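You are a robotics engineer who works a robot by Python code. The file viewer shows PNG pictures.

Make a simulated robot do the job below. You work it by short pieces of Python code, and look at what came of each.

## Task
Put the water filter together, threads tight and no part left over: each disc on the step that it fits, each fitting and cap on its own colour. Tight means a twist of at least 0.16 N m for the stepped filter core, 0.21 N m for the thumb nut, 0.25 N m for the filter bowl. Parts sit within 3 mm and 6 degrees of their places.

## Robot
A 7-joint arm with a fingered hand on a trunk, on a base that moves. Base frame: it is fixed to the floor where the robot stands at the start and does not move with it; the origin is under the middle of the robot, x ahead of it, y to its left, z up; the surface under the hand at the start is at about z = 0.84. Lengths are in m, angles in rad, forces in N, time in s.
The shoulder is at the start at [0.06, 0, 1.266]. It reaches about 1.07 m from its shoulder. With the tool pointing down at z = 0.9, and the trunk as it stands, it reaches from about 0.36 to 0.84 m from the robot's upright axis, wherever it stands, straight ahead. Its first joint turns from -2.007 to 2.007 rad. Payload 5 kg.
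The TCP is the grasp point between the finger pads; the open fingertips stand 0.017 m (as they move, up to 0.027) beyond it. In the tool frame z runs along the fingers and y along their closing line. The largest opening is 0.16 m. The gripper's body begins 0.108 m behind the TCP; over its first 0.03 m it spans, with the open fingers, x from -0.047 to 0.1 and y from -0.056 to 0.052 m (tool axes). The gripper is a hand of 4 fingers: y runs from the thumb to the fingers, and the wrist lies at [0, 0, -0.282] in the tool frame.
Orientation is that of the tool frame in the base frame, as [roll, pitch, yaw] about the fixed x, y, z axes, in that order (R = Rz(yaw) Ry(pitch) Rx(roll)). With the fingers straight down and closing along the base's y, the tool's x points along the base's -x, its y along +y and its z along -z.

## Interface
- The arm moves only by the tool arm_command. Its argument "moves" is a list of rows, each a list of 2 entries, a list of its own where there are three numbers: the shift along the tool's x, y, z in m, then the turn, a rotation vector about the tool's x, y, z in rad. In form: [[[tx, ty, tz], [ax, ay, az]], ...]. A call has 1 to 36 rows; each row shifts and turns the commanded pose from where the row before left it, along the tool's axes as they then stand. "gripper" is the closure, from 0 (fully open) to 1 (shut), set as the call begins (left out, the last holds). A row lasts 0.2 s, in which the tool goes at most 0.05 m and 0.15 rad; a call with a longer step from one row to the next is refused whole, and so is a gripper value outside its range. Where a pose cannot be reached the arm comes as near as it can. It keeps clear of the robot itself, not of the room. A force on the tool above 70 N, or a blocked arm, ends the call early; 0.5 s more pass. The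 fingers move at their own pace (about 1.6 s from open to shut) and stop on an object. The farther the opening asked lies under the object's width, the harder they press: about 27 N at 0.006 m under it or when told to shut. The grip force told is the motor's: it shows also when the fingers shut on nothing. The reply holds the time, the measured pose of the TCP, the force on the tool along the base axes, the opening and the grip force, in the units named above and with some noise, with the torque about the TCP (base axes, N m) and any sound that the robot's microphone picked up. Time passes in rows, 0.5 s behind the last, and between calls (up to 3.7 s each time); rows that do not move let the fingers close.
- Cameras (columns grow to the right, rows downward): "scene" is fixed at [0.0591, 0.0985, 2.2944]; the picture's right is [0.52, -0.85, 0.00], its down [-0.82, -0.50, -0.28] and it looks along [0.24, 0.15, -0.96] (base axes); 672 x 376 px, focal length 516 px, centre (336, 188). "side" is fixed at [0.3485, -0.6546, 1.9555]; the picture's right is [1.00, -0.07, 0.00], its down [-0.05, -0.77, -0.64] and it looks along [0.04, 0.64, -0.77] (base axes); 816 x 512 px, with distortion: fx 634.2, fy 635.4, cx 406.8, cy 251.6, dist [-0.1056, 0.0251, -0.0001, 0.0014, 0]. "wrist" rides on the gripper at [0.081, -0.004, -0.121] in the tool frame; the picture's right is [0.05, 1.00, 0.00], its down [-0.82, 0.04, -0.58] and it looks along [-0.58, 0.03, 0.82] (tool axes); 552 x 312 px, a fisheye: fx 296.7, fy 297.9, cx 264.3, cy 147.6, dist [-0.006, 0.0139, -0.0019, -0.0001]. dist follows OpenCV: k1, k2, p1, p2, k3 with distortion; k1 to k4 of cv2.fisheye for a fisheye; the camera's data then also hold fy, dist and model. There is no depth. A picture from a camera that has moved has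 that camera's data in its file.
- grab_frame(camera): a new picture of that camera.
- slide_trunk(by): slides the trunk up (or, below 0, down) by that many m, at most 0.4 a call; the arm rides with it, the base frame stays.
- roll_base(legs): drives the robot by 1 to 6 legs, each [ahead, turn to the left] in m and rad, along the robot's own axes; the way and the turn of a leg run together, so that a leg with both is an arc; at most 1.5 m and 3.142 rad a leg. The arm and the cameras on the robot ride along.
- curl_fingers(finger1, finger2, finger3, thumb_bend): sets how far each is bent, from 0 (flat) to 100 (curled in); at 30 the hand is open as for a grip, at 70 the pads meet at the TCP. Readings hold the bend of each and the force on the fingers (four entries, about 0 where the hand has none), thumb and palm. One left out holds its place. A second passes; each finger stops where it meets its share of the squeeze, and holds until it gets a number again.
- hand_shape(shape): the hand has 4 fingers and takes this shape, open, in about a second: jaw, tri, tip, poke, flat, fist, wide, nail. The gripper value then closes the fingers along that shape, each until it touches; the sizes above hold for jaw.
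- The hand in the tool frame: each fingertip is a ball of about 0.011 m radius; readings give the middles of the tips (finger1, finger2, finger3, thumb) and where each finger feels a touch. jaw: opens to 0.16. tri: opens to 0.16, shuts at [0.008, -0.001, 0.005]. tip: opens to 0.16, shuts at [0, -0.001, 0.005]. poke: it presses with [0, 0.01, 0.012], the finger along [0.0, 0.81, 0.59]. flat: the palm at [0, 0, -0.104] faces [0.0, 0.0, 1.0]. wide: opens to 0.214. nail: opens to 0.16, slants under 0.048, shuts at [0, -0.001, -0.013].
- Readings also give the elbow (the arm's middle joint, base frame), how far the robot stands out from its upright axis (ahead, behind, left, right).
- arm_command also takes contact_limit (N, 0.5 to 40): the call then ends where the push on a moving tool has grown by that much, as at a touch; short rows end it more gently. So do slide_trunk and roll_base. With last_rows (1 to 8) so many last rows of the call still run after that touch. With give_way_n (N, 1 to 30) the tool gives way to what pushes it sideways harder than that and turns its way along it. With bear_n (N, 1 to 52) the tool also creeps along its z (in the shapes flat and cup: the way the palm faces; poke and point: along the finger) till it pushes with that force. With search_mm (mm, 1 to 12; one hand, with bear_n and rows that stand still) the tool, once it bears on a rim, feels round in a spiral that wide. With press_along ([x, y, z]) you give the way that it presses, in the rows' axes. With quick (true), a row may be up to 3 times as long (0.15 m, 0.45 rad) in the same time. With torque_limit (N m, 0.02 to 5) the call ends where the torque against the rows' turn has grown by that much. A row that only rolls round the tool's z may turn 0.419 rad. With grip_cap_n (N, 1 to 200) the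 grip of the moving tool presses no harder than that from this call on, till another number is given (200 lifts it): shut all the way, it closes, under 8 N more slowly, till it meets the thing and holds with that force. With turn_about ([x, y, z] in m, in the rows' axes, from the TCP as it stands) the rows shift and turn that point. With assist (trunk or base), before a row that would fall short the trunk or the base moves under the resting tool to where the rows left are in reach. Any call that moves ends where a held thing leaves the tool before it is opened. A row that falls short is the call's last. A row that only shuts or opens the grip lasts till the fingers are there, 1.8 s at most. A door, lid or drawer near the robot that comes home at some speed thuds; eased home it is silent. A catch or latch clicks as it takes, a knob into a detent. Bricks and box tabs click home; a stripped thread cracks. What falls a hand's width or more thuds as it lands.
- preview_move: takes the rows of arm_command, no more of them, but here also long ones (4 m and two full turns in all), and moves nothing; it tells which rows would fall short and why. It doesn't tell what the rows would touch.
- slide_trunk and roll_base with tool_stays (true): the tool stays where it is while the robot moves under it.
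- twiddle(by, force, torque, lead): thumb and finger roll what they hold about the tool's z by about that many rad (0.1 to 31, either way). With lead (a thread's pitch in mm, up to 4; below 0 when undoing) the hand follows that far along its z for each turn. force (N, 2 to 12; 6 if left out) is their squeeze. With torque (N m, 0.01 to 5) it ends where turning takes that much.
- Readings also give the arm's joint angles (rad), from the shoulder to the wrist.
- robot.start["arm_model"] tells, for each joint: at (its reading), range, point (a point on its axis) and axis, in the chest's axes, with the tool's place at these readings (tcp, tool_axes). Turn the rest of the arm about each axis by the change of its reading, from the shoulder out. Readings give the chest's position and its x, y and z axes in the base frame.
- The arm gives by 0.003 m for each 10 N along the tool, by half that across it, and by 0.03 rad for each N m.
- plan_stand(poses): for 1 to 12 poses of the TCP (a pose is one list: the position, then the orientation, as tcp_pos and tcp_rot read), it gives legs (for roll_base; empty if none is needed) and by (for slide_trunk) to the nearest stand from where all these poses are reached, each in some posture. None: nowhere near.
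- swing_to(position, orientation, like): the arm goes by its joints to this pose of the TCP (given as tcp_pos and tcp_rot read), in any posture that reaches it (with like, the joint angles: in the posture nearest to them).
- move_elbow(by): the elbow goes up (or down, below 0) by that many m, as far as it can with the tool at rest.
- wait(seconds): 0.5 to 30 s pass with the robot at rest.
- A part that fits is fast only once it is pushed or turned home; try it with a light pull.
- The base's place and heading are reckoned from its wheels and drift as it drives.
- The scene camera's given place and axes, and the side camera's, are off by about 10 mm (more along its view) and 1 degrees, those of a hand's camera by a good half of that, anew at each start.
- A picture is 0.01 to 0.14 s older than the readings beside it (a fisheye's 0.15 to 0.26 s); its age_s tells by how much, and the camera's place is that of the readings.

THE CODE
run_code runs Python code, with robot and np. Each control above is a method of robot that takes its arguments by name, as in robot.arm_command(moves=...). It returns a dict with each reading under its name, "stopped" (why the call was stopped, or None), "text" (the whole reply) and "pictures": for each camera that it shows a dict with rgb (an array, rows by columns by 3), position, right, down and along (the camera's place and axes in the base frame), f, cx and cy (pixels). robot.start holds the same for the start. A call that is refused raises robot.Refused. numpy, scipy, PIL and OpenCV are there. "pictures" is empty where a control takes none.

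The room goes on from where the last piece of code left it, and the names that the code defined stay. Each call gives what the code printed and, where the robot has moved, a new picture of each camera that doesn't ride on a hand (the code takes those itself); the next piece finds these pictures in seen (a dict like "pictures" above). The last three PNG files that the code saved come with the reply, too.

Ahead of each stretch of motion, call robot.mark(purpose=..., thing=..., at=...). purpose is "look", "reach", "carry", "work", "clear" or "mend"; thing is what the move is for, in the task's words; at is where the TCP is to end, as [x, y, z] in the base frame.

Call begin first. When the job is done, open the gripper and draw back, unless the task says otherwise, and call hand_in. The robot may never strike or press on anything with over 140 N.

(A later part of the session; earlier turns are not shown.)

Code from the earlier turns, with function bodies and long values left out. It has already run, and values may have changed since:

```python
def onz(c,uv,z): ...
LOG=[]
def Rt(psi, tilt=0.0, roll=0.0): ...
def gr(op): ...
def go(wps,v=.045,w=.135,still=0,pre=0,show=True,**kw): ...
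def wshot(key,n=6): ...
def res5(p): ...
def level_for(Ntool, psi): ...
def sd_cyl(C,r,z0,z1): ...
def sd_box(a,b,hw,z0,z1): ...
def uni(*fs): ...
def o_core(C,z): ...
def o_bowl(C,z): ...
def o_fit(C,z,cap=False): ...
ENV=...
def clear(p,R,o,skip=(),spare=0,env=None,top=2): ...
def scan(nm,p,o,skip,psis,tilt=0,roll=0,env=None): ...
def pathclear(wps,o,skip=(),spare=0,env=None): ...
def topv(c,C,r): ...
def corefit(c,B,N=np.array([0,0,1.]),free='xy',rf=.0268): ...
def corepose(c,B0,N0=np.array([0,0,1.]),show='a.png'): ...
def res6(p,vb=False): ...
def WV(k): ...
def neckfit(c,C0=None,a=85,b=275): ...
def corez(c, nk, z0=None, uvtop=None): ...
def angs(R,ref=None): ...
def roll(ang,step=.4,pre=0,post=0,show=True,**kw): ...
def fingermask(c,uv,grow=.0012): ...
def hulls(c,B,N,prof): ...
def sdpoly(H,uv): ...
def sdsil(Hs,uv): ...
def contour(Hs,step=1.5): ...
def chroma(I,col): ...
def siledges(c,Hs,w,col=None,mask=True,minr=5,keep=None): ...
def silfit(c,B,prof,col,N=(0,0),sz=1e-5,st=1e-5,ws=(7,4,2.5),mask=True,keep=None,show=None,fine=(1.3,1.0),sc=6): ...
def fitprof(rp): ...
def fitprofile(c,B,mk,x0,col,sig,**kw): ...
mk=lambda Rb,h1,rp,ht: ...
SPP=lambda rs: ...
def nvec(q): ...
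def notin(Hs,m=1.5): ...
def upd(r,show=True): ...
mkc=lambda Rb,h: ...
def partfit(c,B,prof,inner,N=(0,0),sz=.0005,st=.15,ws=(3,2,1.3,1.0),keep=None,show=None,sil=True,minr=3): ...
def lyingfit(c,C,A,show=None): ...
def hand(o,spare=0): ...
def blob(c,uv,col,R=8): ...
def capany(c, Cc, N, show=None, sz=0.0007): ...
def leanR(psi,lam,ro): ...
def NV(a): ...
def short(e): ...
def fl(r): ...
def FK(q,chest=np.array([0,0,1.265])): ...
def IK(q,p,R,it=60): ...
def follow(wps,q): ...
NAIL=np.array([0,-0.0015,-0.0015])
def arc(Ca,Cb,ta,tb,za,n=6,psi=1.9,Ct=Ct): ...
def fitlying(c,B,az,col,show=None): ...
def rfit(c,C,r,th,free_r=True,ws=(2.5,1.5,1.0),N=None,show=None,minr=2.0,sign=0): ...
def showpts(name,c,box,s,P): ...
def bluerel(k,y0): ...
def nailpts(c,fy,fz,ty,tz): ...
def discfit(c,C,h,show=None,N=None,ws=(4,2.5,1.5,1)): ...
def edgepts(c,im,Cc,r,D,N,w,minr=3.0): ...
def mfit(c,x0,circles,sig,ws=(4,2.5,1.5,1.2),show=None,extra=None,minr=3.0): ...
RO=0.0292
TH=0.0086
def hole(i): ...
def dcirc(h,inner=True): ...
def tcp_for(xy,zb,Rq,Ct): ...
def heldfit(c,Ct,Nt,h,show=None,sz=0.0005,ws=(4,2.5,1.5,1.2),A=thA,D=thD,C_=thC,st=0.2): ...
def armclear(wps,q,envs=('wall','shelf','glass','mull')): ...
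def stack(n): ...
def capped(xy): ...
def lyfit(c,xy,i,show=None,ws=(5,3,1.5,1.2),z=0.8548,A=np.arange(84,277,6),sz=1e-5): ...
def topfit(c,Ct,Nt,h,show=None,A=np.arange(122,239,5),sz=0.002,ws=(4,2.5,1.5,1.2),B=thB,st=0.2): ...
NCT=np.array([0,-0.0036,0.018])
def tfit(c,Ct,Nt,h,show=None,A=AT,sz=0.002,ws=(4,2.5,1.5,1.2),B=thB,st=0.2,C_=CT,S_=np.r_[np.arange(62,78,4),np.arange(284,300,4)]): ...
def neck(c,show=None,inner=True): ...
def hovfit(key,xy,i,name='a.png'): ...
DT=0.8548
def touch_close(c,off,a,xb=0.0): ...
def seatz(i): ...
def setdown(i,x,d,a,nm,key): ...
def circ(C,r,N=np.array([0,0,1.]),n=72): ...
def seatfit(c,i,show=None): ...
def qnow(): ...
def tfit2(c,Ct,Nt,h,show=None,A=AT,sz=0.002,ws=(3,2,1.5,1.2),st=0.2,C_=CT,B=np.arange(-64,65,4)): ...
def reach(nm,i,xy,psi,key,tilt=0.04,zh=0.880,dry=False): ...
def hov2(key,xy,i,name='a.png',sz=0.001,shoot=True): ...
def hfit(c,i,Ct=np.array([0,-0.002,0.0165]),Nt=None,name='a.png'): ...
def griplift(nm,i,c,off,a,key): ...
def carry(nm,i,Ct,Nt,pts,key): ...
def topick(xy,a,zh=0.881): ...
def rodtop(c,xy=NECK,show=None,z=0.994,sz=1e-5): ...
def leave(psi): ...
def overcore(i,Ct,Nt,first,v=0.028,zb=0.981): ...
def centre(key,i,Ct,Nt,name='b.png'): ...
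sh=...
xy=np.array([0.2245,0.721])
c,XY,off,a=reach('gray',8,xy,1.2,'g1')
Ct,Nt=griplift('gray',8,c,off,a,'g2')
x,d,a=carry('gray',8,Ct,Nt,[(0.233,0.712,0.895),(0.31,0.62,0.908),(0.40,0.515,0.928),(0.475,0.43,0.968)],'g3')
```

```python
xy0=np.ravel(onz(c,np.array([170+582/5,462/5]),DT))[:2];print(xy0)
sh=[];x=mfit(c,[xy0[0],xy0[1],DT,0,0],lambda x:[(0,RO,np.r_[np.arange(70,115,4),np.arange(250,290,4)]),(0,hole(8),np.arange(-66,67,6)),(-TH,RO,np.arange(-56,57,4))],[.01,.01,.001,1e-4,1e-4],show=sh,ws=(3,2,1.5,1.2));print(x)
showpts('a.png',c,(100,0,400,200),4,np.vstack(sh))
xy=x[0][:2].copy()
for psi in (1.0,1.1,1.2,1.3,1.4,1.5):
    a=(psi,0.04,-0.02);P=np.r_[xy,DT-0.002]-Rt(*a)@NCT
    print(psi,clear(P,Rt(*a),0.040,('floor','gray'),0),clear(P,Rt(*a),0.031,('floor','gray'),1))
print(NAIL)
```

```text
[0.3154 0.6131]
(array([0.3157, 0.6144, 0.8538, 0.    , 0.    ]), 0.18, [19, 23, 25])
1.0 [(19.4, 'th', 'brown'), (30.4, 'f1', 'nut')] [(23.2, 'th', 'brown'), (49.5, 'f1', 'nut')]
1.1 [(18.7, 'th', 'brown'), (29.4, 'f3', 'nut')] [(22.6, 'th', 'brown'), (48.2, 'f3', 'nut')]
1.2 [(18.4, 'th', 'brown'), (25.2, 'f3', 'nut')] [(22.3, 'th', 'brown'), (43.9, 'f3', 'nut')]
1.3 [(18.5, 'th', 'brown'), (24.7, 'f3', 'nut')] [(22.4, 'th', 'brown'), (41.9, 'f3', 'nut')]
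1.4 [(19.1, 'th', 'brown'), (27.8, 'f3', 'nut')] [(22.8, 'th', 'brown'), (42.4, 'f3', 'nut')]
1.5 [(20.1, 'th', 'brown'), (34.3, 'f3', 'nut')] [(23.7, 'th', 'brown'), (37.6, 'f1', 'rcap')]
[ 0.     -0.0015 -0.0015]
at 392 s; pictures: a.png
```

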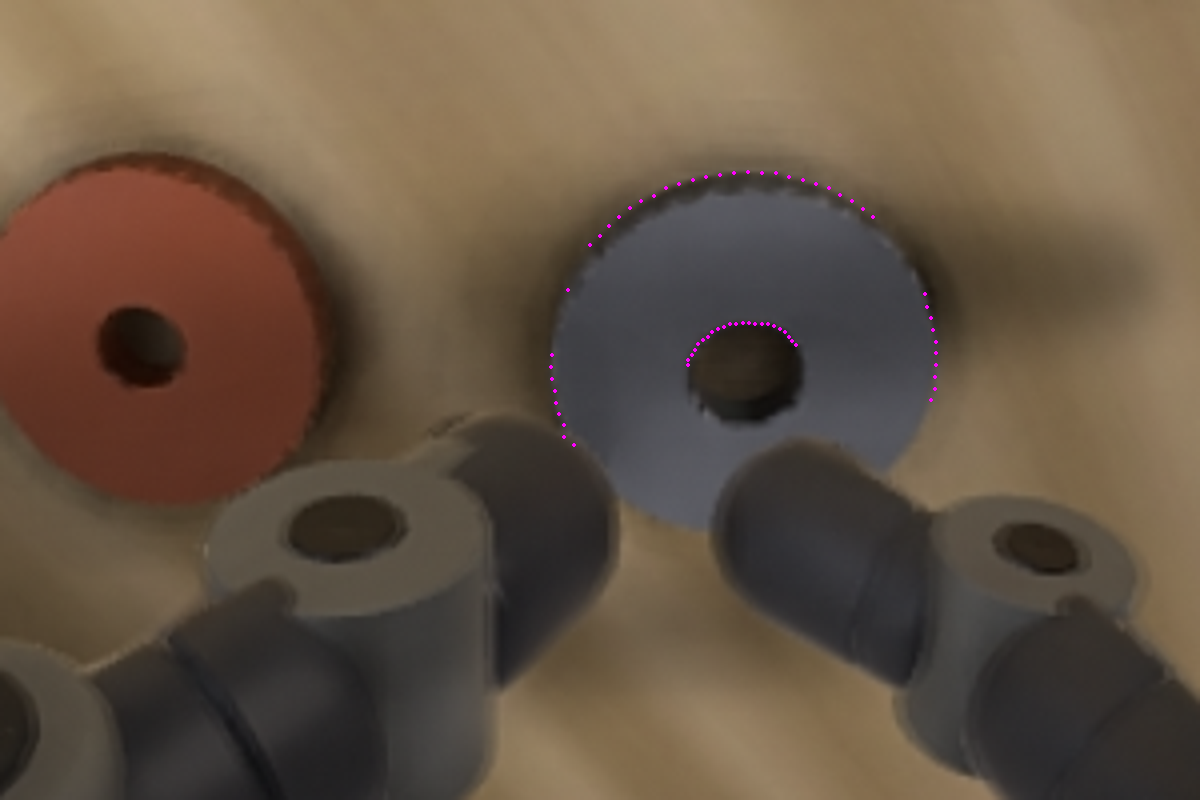

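```python
a=(1.3,0.04,-0.02);P=np.r_[xy,DT-0.002]-Rt(*a)@NCT
robot.mark(purpose='mend',thing='gray disc',at=[float(P[0]),float(P[1]),0.87])
r=go([(P[0]+0.002,P[1]-0.002,0.895)+a,(P[0],P[1],0.881)+a],v=0.012,still=1,gripper=gr(.040),grip_cap_n=9);fl(r)
c,XY,off=hov2('g4',xy,8)
```

```text
t 393.3 stop: None | pos [0.3126 0.6127 0.8822] psi/tilt [ 1.293  0.045 -0.021] F [-0.3, -1.1, 0.4] M [-0.01, -0.02, 0.01] open 0.0389 grip 0.0
['bend: [2.0, 60.0, 1.0, 60.0]', 'finger forces: [0.1, 0.1, 0.0, 0.1, 0.0, 0.0]']
shot g4 tcp [0.3124 0.6136 0.8814] [ 1.292   0.0443 -0.0209]
disc (array([0.3178, 0.6125, 0.8539, 0.    , 0.    , 0.0089]), 0.13, [20, 23, 26]) hole expected 0.0091 off [ 0.0004 -0.0023 -0.0001]
at 393 s; pictures: scene, side, a.png
```

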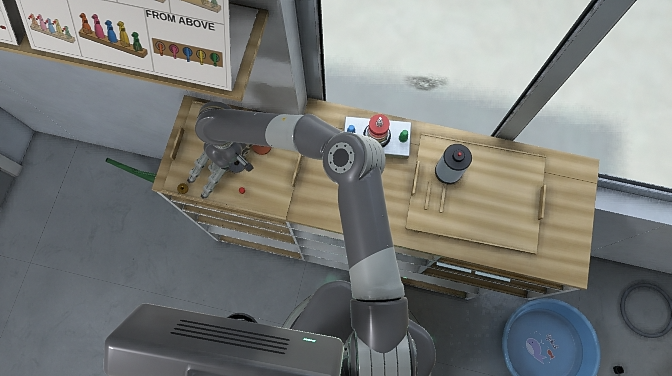

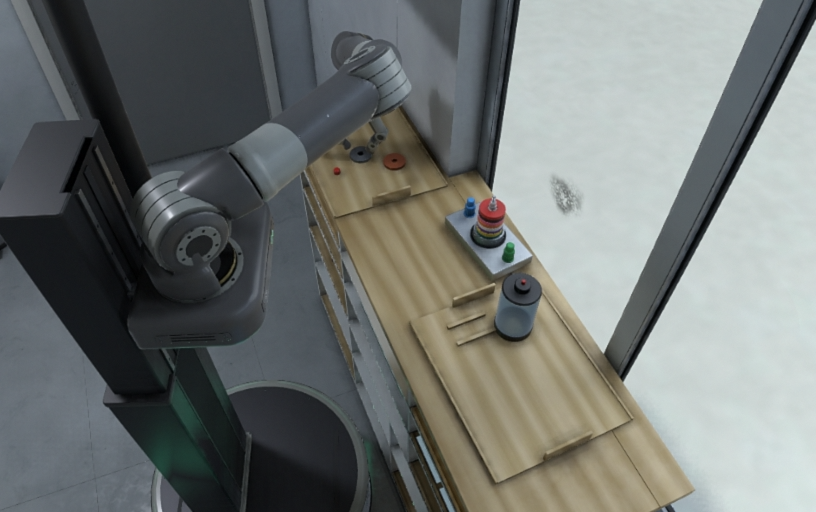

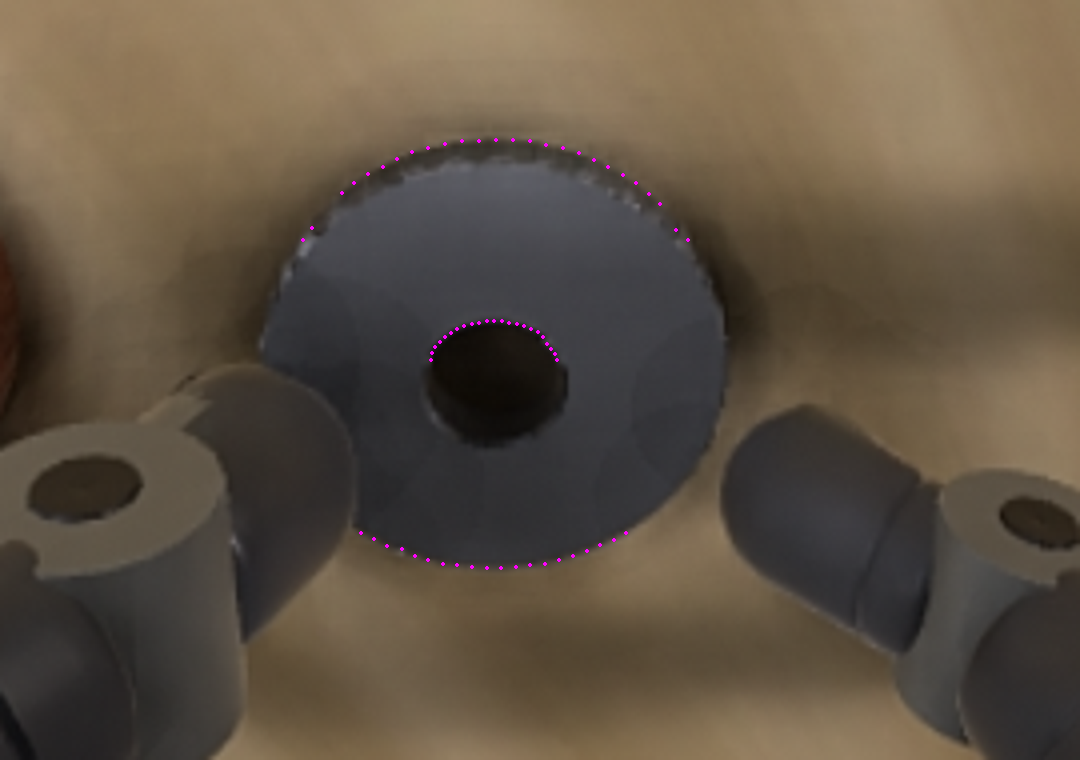

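```python
Ct,Nt=griplift('gray',8,c,off+np.array([0.0005,0,0]),a,'g5')
```

```text
t 395.1 stop: stopped in row 7: the force on the tool changed by as much as was asked; the commanded pose now lies on the row's line, as far along as the tool got | pos [0.3147 0.6125 0.8713] psi/tilt [ 1.301  0.043 -0.02 ] F [-0.5, 0.3, 0.9] M [0.01, -0.05, -0.01] open 0.0393 grip 0.0
['bend: [2.0, 60.0, 1.0, 60.0]', 'finger forces: [0.1, 0.0, 0.0, 0.0, 0.7, 0.0]', 'touch: [-, -, -, [0.0003, -0.0293, 0.0159]]']
t 396.8 stop: None | pos [0.3151 0.6115 0.8719] psi/tilt [ 1.311  0.035 -0.023] F [1.8, -0.2, 4.1] M [-0.09, -0.09, -0.03] open 0.0322 grip 6.7
['mean force: [0.47, -0.01, 3.94]', 'bend: [15.0, 61.0, 15.0, 63.0]', 'finger forces: [0.0, 5.8, 0.1, 0.0, 9.2, 0.0]', 'touch: [-, [0.0052, 0.0269, 0.0185], -, [-0.0027, -0.028, 0.0171]]']
t 398.1 stop: None | pos [0.3154 0.6104 0.882 ] psi/tilt [ 1.31   0.037 -0.026] F [0.0, -0.1, 0.2] M [0.01, -0.02, 0.0] open 0.0319 grip 7.5
['bend: [26.0, 61.0, 25.0, 63.0]', 'finger forces: [0.1, 6.0, 0.1, 0.0, 6.4, 0.0]', 'touch: [-, [0.0055, 0.0274, 0.0178], -, [-0.0048, -0.0288, 0.0183]]']
shot g5 tcp [0.3149 0.6107 0.8819] [ 1.3097  0.0366 -0.0258]
held [ 0.3163  0.6114  0.8658  0.0193 -0.0084] [-0.0005 -0.0016  0.016 ] [-0.0334  0.0049 -0.9994] 0.2 [20, 21, 21]
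at 398 s; pictures: scene, side, a.png
```

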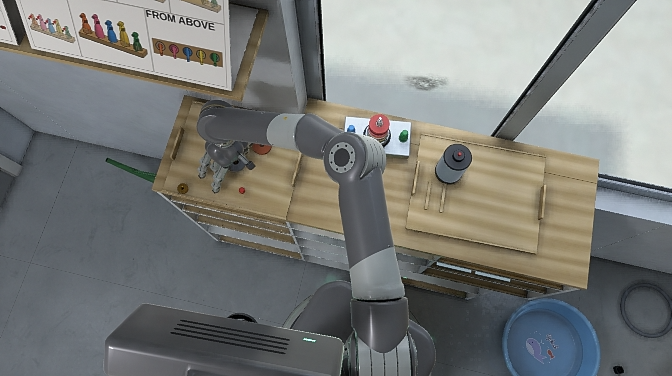

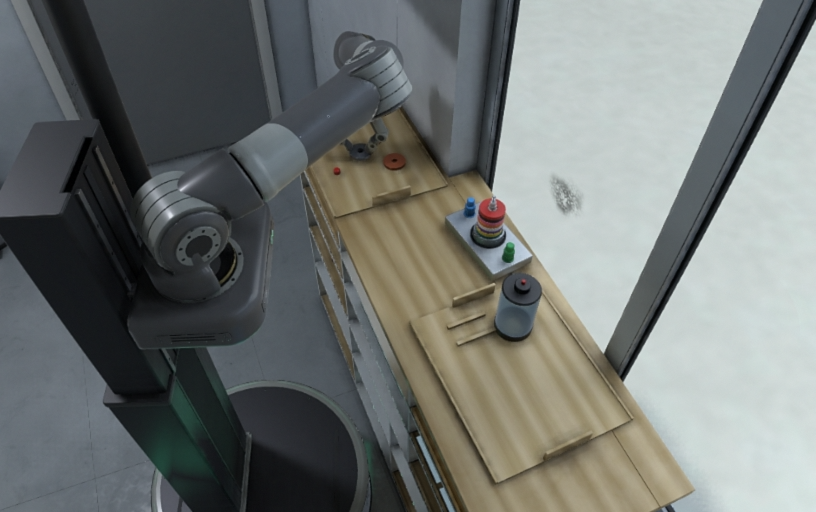

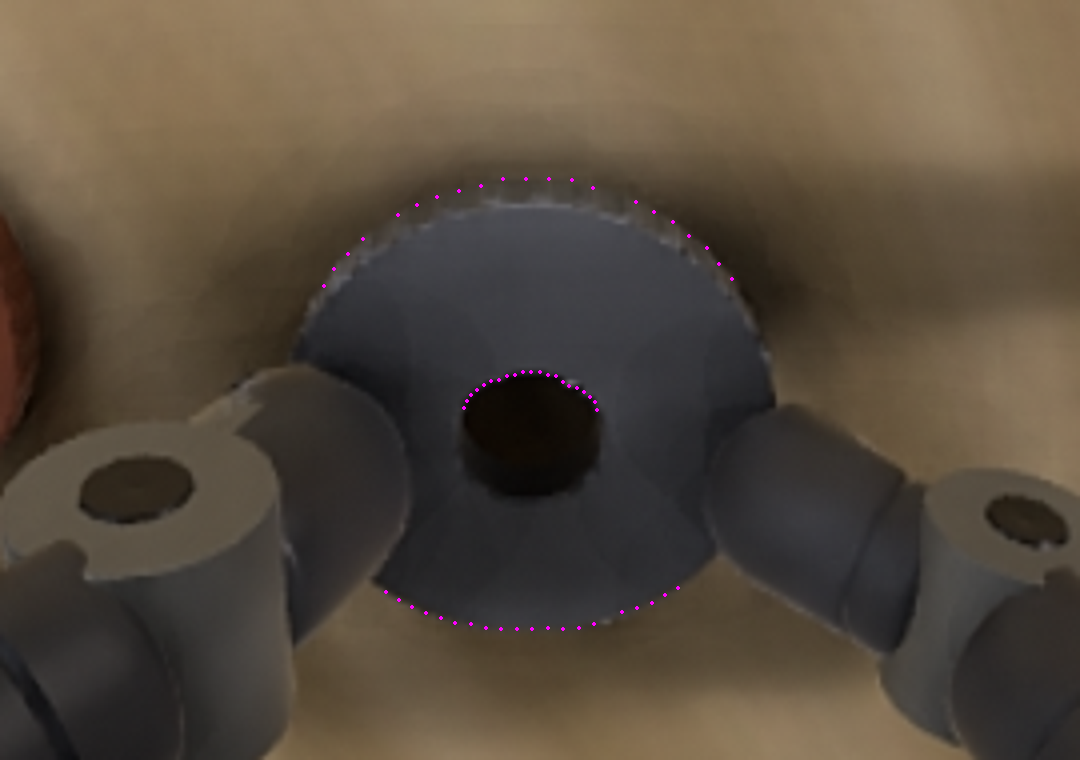

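```python
lv=level_for(Nt,1.3);a=(1.3,float(lv[0]),float(lv[1]))
r=go([(0.325,0.60,0.892)+a,(0.37,0.54,0.905)+a,(0.42,0.485,0.925)+a],v=0.02);fl(r)
c=wshot('g6',3);Ct2,Nt2=hfit(c,8,Ct,Nt)
```

```text
t 400.6 stop: None | pos [0.4194 0.4857 0.9231] psi/tilt [ 1.299  0.035 -0.004] F [0.4, 0.6, -1.3] M [0.02, 0.0, -0.01] open 0.0319 grip 7.5
['bend: [26.0, 61.0, 25.0, 63.0]', 'finger forces: [0.1, 6.1, 0.0, 0.1, 6.3, 0.1]', 'touch: [-, [0.005, 0.0269, 0.0183], -, [-0.0058, -0.0297, 0.0177]]']
shot g6 tcp [0.4192 0.4856 0.9235] [ 1.298   0.0352 -0.0038]
held [0.4209 0.4862 0.9079 0.0008 0.0005] [-0.0005 -0.0016  0.0156] [-0.0358  0.0032 -0.9994] 0.17 [21, 21, 21]
at 401 s; pictures: scene, side, a.png
```

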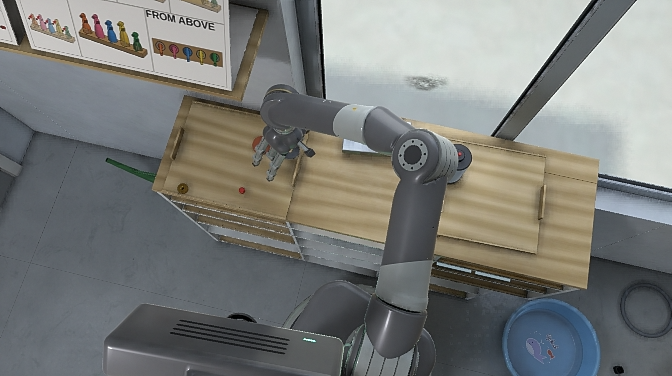

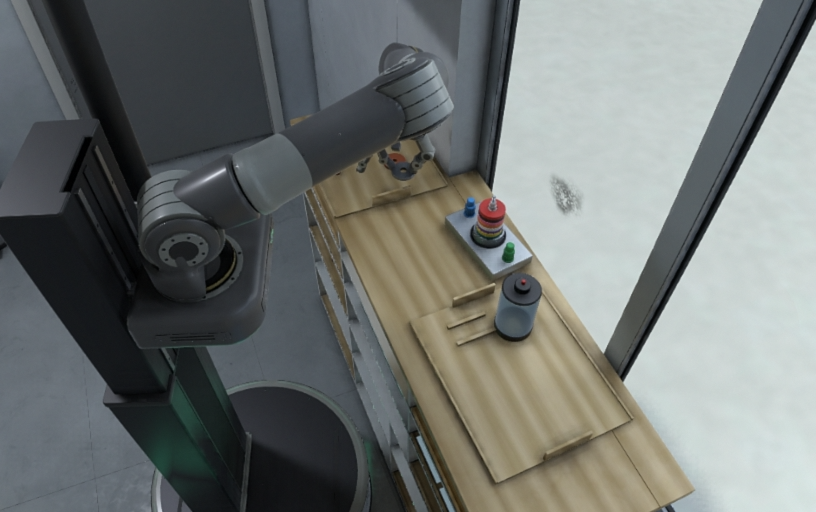

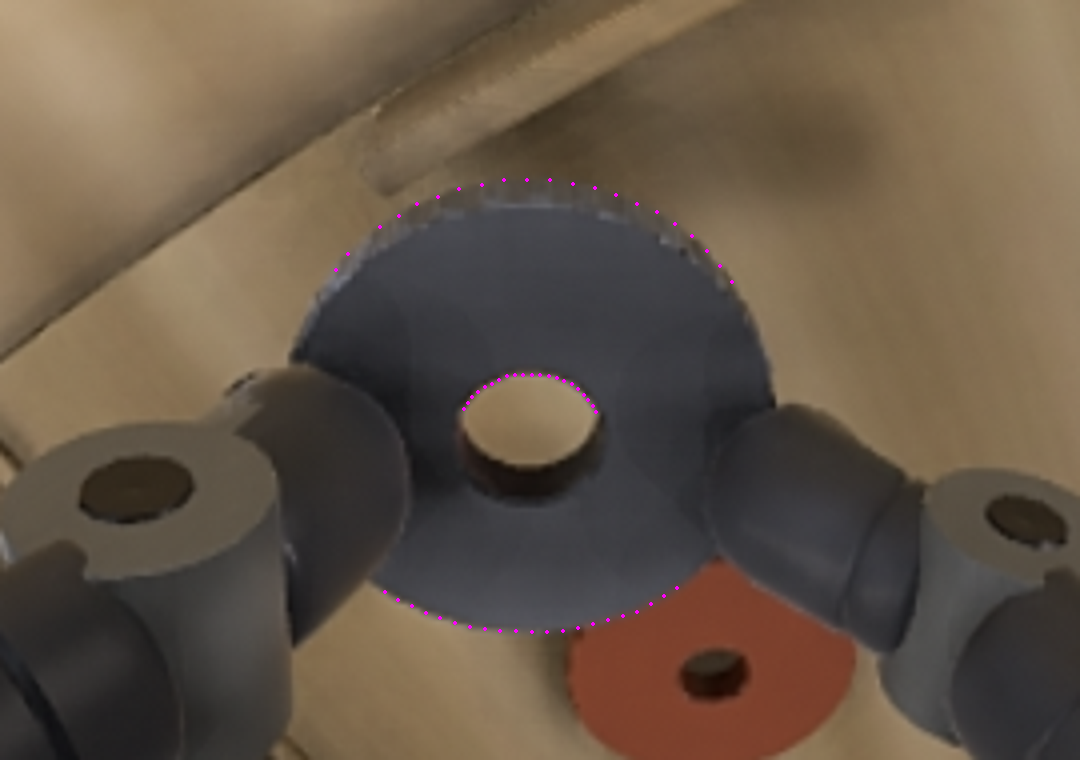

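```python
r,a=overcore(8,Ct2,Nt2,[(0.475,0.43,0.968)+a],v=0.02)
if not r['stopped']: c,x,d=centre('g7',8,Ct2,Nt2)
```

```text
((20.3, 'th', 'core'), array([0.587, 0.314, 1.03 ]))
t 404.9 stop: None | pos [0.6019 0.2977 1.0079] psi/tilt [ 1.299  0.035 -0.003] F [-0.6, 0.5, 0.7] M [0.02, 0.05, -0.03] open 0.0319 grip 7.4
['bend: [26.0, 61.0, 25.0, 63.0]', 'finger forces: [0.0, 6.1, 0.0, 0.0, 6.1, 0.0]', 'touch: [-, [0.0052, 0.0271, 0.0176], -, [-0.0055, -0.0294, 0.0179]]']
shot g7 tcp [0.6021 0.2983 1.0076] [ 1.2986  0.0357 -0.0026]
held [ 0.6039  0.2986  0.9923 -0.0013 -0.0019] [-0.0003 -0.0017  0.0153] [-0.0336  0.0033 -0.9994] 0.19 [21, 21, 22]
neck [0.0008 0.0004] (0.18, [32]) rod [0.001  0.0001] 0.0030673159732399046 (0.12, [24]) below [0.0015 0.0001] (0.14, [20])
at 405 s; pictures: scene, side, b.png
```

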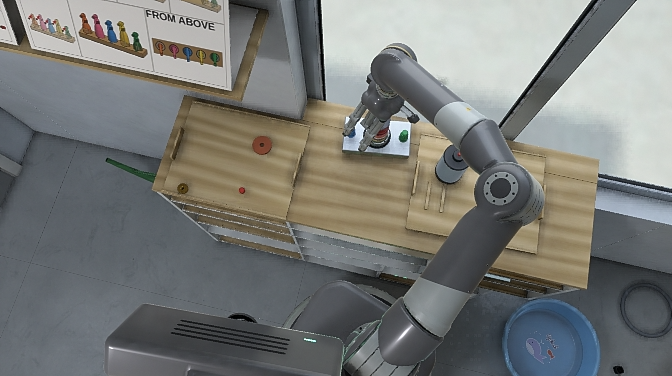

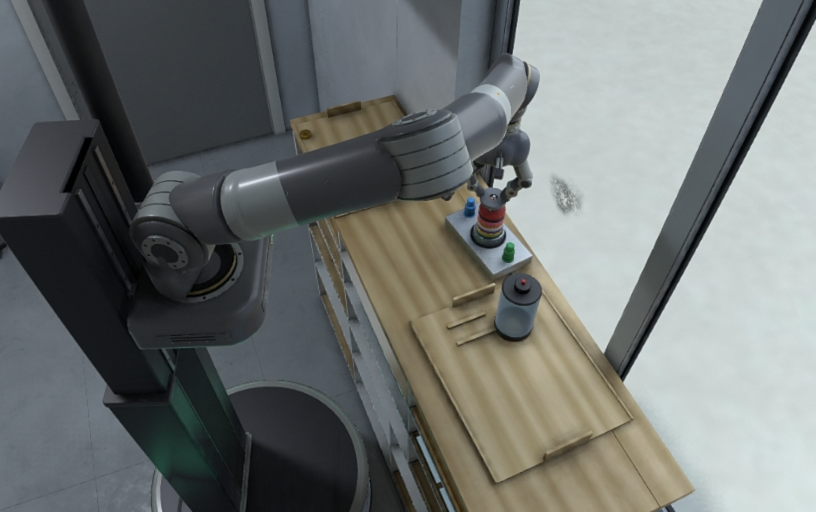

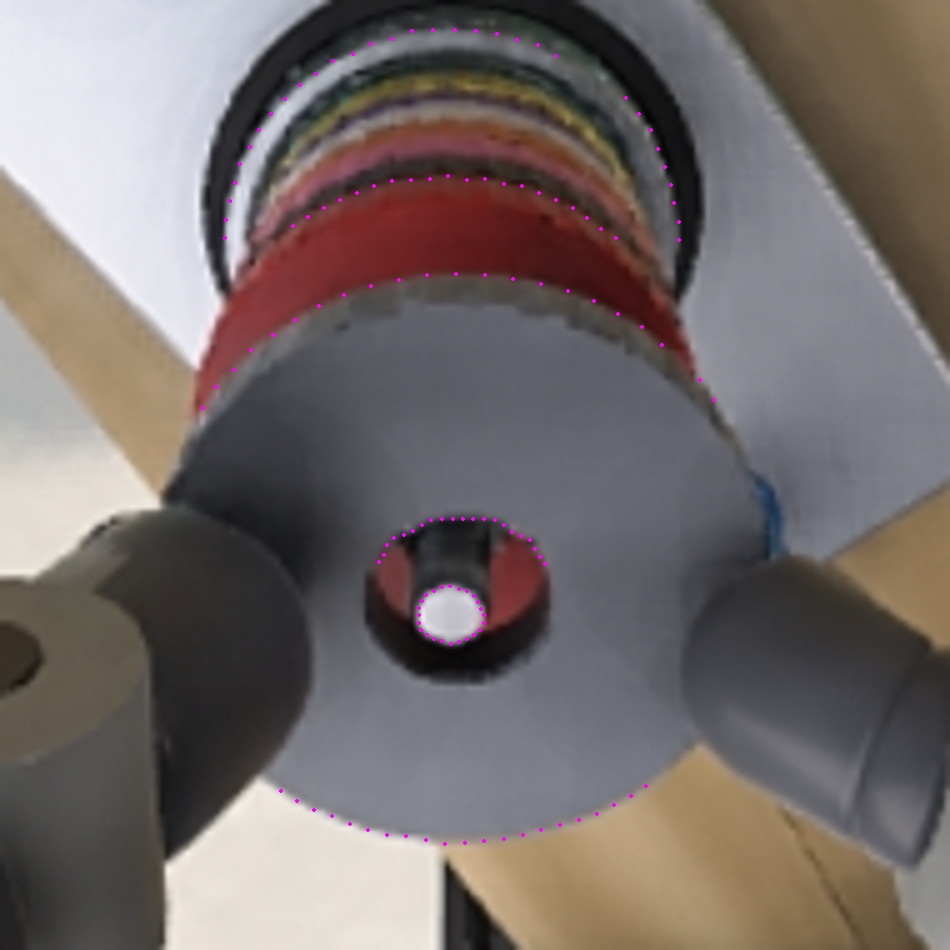

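```python
r=setdown(8,x,np.array([0.001,0.0001]),a,'gray','g8');print(LOG[-1]['elbow'],LOG[-1]['joint angles'])
for k in ('g3','g6'):
    c_=WV(k);sh=[];print(k,mfit(c_,[0.3966,0.5843,DT,0,0,0.0076],lambda x:[(0,x[5],np.arange(-70,71,8)),(0,RO+.0002,np.arange(150,211,5))],[.01,.01,1e-5,1e-4,1e-4,.002],ws=(7,4,2,1.2),show=sh))
showpts('b.png',c_,(260,130,360,210),8,np.vstack(sh))
xy=np.array([0.3966,0.5843])
for psi in (1.1,1.2,1.3,1.4,1.5):
    a=(psi,0.04,-0.02);P=np.r_[xy,DT-0.002]-Rt(*a)@NCT
    print(psi,clear(P,Rt(*a),0.040,('floor','brown'),0),clear(P,Rt(*a),0.031,('floor','brown'),1))
```

```text
t 406.2 stop: None | pos [0.6036 0.2982 0.9864] psi/tilt [ 1.299  0.035 -0.003] F [-0.7, -0.7, 0.3] M [-0.01, 0.01, 0.02] open 0.032 grip 7.2
['bend: [26.0, 61.0, 25.0, 63.0]', 'finger forces: [0.1, 6.1, 0.1, 0.1, 5.9, 0.1]', 'touch: [-, [0.0044, 0.0272, 0.0183], -, [-0.0058, -0.0292, 0.0177]]']
t 408.1 stop: None | pos [0.6033 0.2967 1.005 ] psi/tilt [ 1.299  0.035 -0.003] F [0.6, 0.8, 0.3] M [0.03, 0.0, -0.04] open 0.0399 grip 0.1
shot g8 tcp [0.6034 0.2978 1.0044] [ 1.2979  0.0351 -0.0031]
('dz -0.0003 tilt [0.03  0.016]', (0.16, [23, 24]), array([0.6047, 0.2988]))
[0.4212, -0.0408, 1.4112] [0.211, 1.154, 1.155, 1.545, 2.433, -1.382, 1.82]
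g3 (array([0.402 , 0.5814, 0.8548, 0.    , 0.    , 0.0068]), 0.2, [18, 13])
g6 (array([ 0.403 ,  0.5803,  0.8548, -0.    ,  0.    , -0.0071]), 0.12, [18, 13])
1.1 [(50.6, 'f1', 'rcap'), (56.7, 'palm', 'wall')] [(46.5, 'f1', 'rcap'), (56.7, 'palm', 'wall')]
1.2 [(38.9, 'f1', 'rcap'), (55.0, 'th', 'wall')] [(38.1, 'f1', 'rcap'), (56.1, 'palm', 'wall')]
1.3 [(28.3, 'f1', 'rcap'), (51.0, 'th', 'wall')] [(31.2, 'f1', 'rcap'), (52.3, 'th', 'wall')]
1.4 [(19.6, 'f1', 'rcap'), (47.5, 'th', 'wall')] [(26.5, 'f1', 'rcap'), (48.9, 'th', 'wall')]
1.5 [(14.6, 'f1', 'rcap'), (44.5, 'th', 'wall')] [(24.6, 'f1', 'rcap'), (46.0, 'th', 'wall')]
at 408 s; pictures: scene, side, a.png, b.png
```

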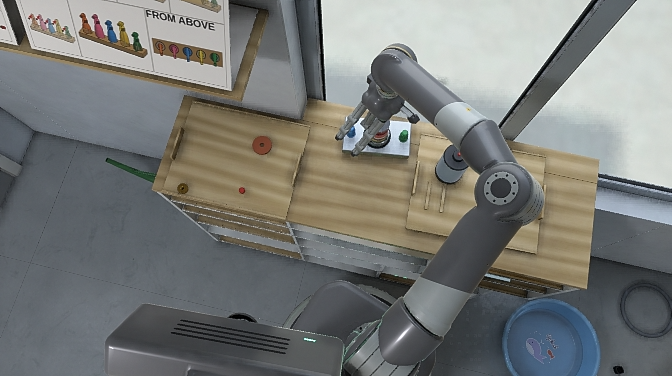

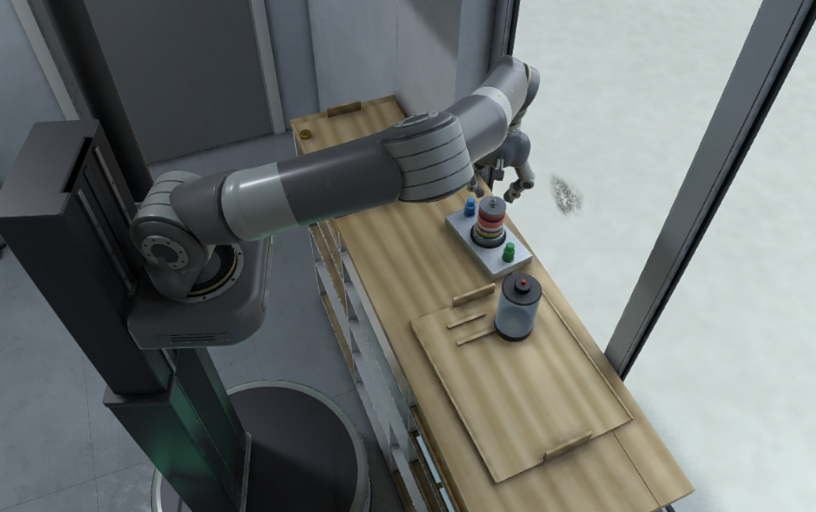

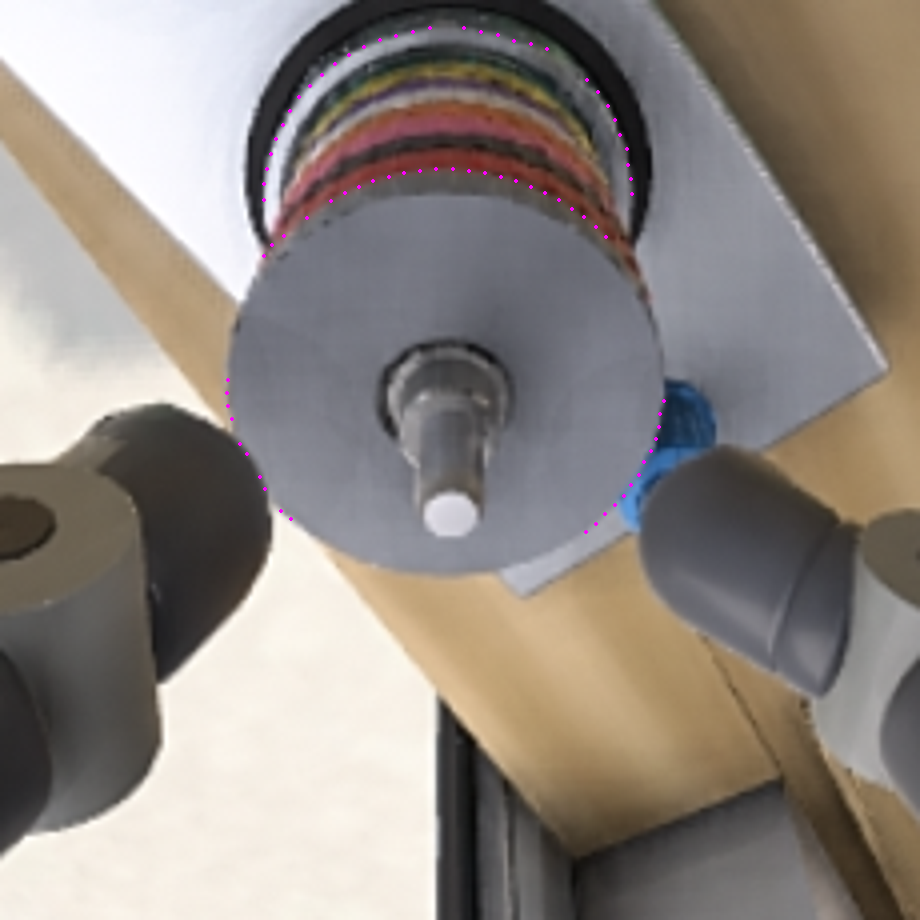

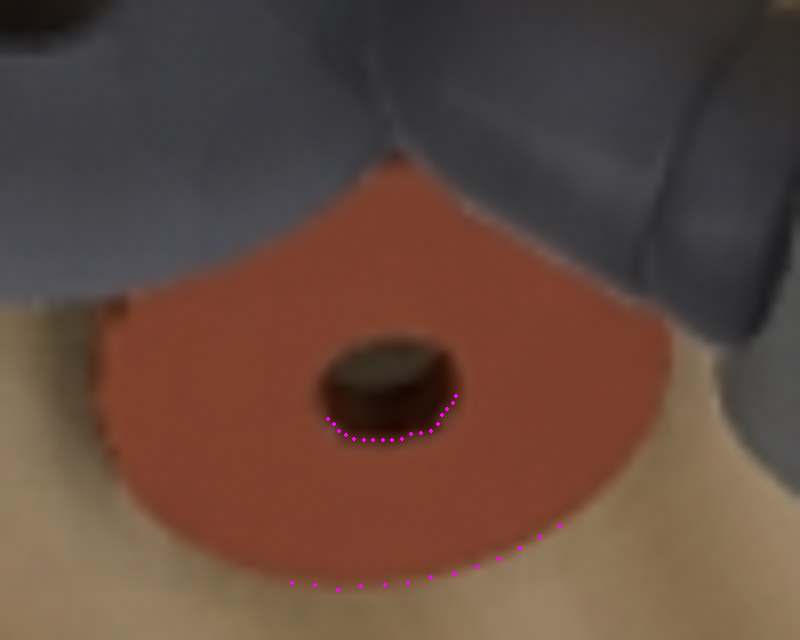

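```python
xy=np.array([0.403,0.581])
c,XY,off,a=reach('brown',9,xy,1.3,'n1')
```

```text
((17.0, 'f2', 'core'), array([0.606, 0.304, 1.006])) ((0.042, 'glass', array([0.609, 0.325, 1.009])), array([-0.49,  1.37,  1.01,  1.28,  2.31, -1.26,  2.24]), np.float64(0.0))
t 410.7 stop: None | pos [0.3973 0.5811 0.8816] psi/tilt [ 1.307  0.04  -0.023] F [-0.2, 0.3, 0.7] M [-0.01, 0.02, 0.0] open 0.0402 grip 0.0
['bend: [1.0, 60.0, 1.0, 60.0]', 'finger forces: [0.0, 0.0, 0.0, 0.0, 0.0, 0.0]']
shot n1 tcp [0.3983 0.5814 0.8813] [ 1.3062  0.0392 -0.0221]
disc (array([ 0.4049,  0.5805,  0.8549, -0.    ,  0.    ,  0.0074]), 0.14, [20, 23, 28]) hole expected 0.0076 off [-0.0002 -0.0034 -0.0001]
at 411 s; pictures: scene, side, a.png
```

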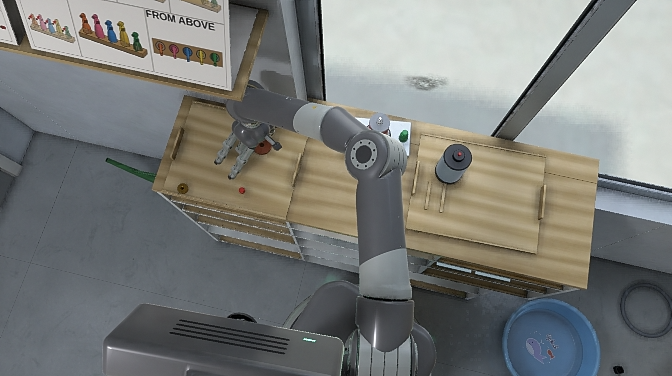

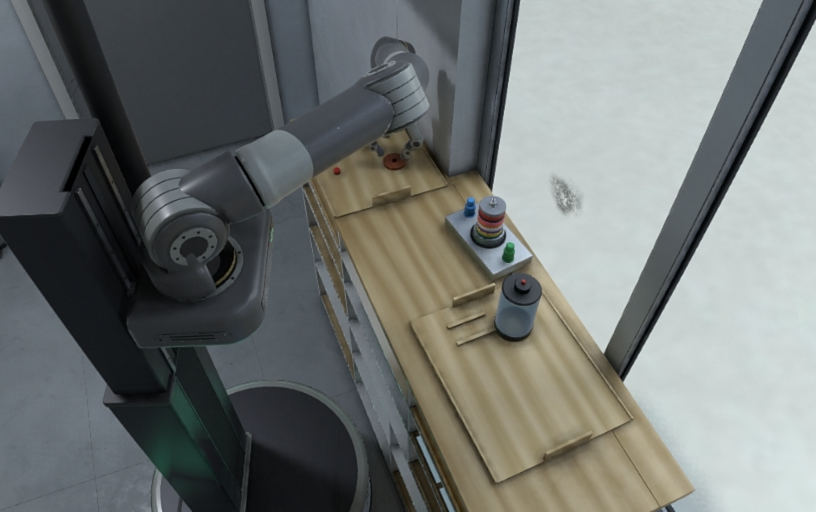

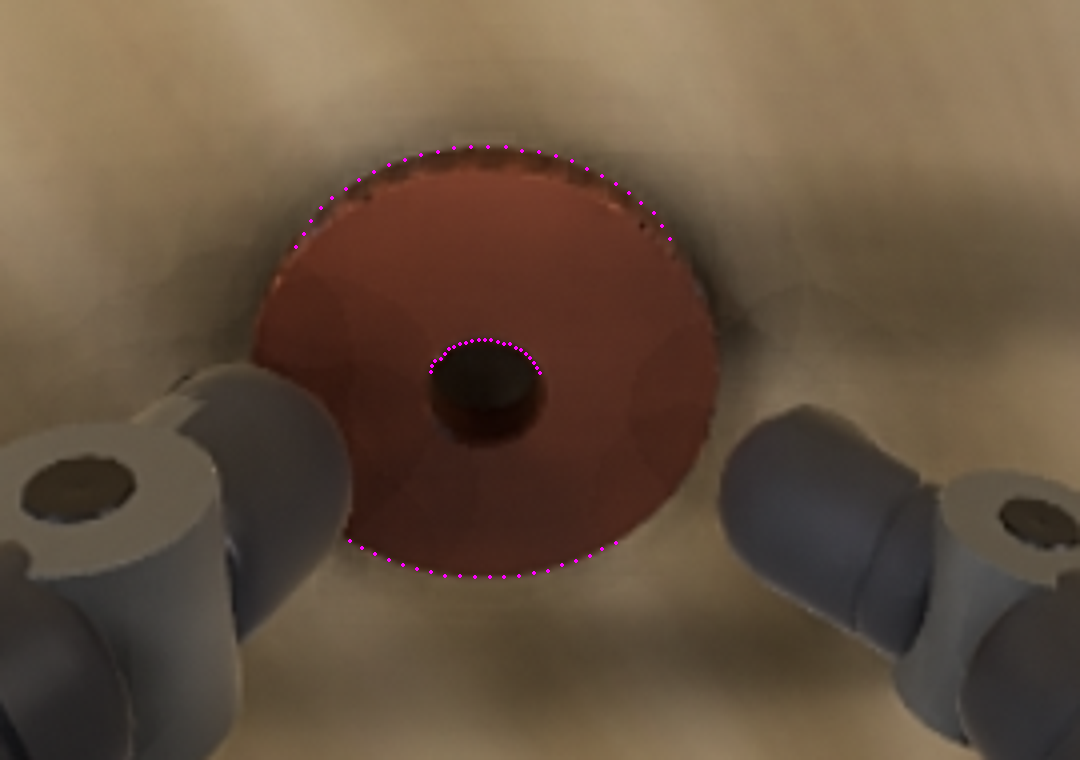

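```python
Ct,Nt=griplift('brown',9,c,off,a,'n2')
```

```text
t 412.5 stop: stopped in row 7: the force on the tool changed by as much as was asked; the commanded pose now lies on the row's line, as far along as the tool got | pos [0.4028 0.5805 0.8705] psi/tilt [ 1.295  0.039 -0.021] F [0.0, 0.5, 1.8] M [0.01, -0.01, 0.01] open 0.0406 grip 0.0
['bend: [1.0, 60.0, 1.0, 60.0]', 'finger forces: [0.0, 0.2, 0.0, 0.1, 1.4, 0.0]', 'touch: [-, -, -, [0.0007, -0.03, 0.015]]']
t 414.1 stop: None | pos [0.4018 0.5789 0.8722] psi/tilt [ 1.3    0.046 -0.024] F [0.1, 1.2, 5.1] M [-0.02, -0.13, 0.03] open 0.0328 grip 6.7
['mean force: [0.46, 0.17, 4.68]', 'bend: [8.0, 61.0, 8.0, 63.0]', 'finger forces: [0.1, 7.0, 0.1, 0.1, 9.4, 0.1]', 'touch: [-, [-0.0003, 0.0284, 0.0183], -, [0.0018, -0.028, 0.017]]']
t 415.7 stop: None | pos [0.4019 0.5803 0.8823] psi/tilt [ 1.297  0.047 -0.028] F [0.2, -1.0, 0.1] M [0.03, -0.01, -0.01] open 0.0326 grip 6.7
['bend: [27.0, 61.0, 27.0, 63.0]', 'finger forces: [0.0, 6.6, 0.1, 0.0, 7.1, 0.0]', 'touch: [-, [-0.0014, 0.0279, 0.0184], -, [0.0028, -0.029, 0.0181]]']
shot n2 tcp [0.4021 0.58   0.8824] [ 1.2964  0.0467 -0.0278]
held [0.403  0.5791 0.8667 0.0296 0.041 ] [ 0.0013 -0.0015  0.0156] [-0.094   0.0103 -0.9955] 0.26 [21, 21, 23]
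at 416 s; pictures: scene, side, a.png
```

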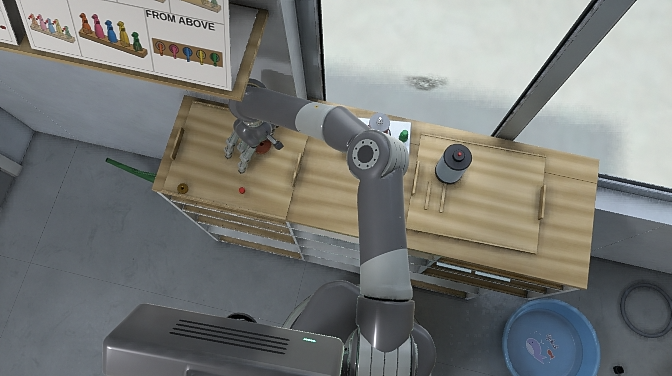

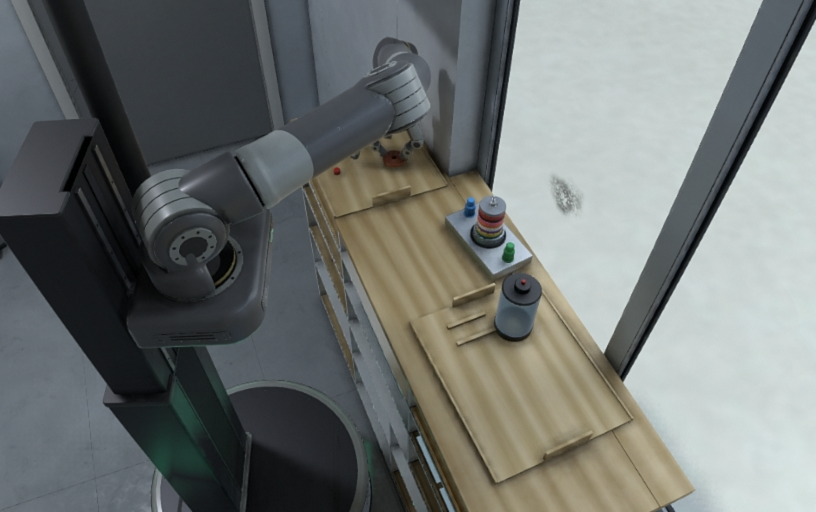

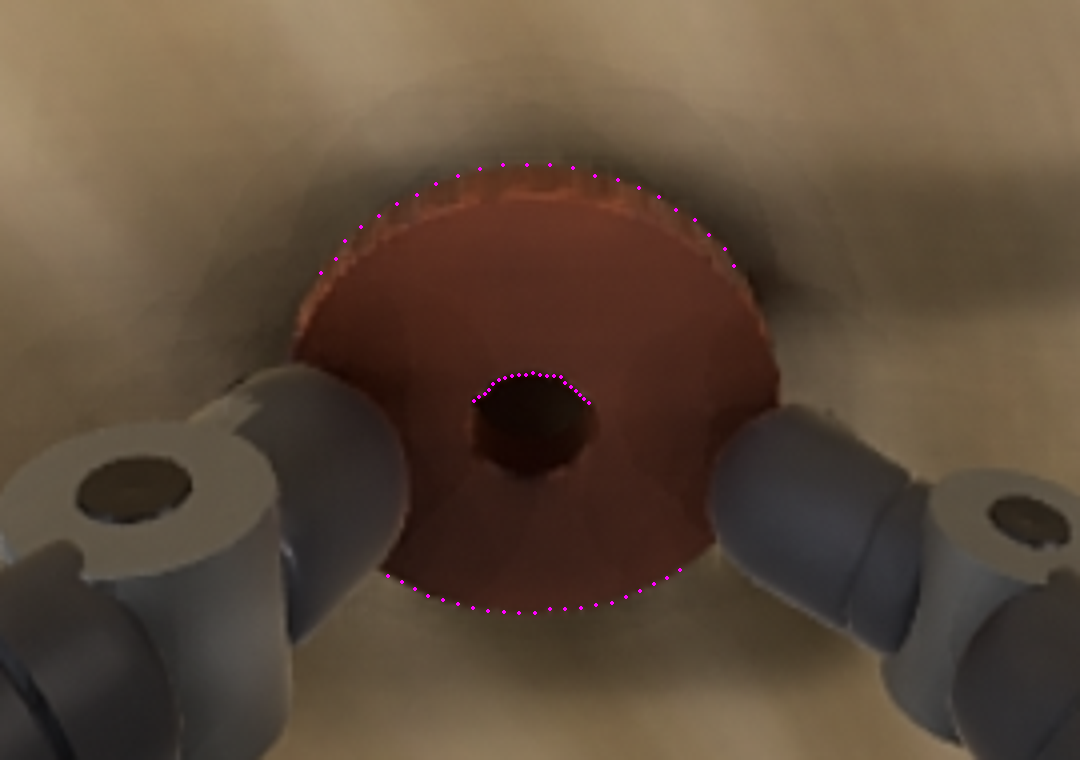

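```python
ENV.pop('brown',None);lv=level_for(Nt,1.3);a=(1.3,float(lv[0])*.85,float(lv[1]))
Nt=Rt(*a).T@np.array([0,0,1.])
w1=[(0.406,0.565,0.896,1.3,0.055,-0.025),(0.428,0.495,0.924)+a,(0.478,0.43,0.968)+a]
print(armclear(w1+[(0.53,0.37,1.012)+a,(0.604,0.298,1.03)+a],qnow()))
r,a=overcore(9,Ct,Nt,w1,v=0.021)
if not r['stopped']: c,x,d=centre('n3',9,Ct,Nt)
```

```text
((0.064, 'glass', array([0.604, 0.298, 1.03 ])), array([ 0.26,  1.12,  1.2 ,  1.57,  2.46, -1.38,  1.8 ]), np.float64(0.0))
((20.5, 'th', 'core'), array([0.587, 0.316, 1.03 ]))
t 420.4 stop: None | pos [0.6032 0.3    1.0221] psi/tilt [ 1.296  0.072 -0.015] F [0.6, -0.8, 0.0] M [-0.05, 0.02, -0.01] open 0.0326 grip 7.1
['bend: [27.0, 61.0, 27.0, 63.0]', 'finger forces: [0.0, 6.4, 0.0, 0.0, 6.5, 0.0]', 'touch: [-, [-0.0009, 0.0275, 0.0187], -, [0.0045, -0.0294, 0.018]]']
shot n3 tcp [0.6031 0.3002 1.0229] [ 1.2959  0.0723 -0.014 ]
held [0.6043 0.2998 1.0073 0.0218 0.0415] [ 0.0012 -0.0015  0.0155] [-0.1178  0.0042 -0.993 ] 0.22 [21, 20, 23]
neck [-0.0002 -0.0016] (0.26, [19]) rod [-0.001  -0.0021] 0.0029924192961673724 (0.0, [2]) below [ 0.001  -0.0016] (0.17, [24])
at 420 s; pictures: scene, side, b.png
```

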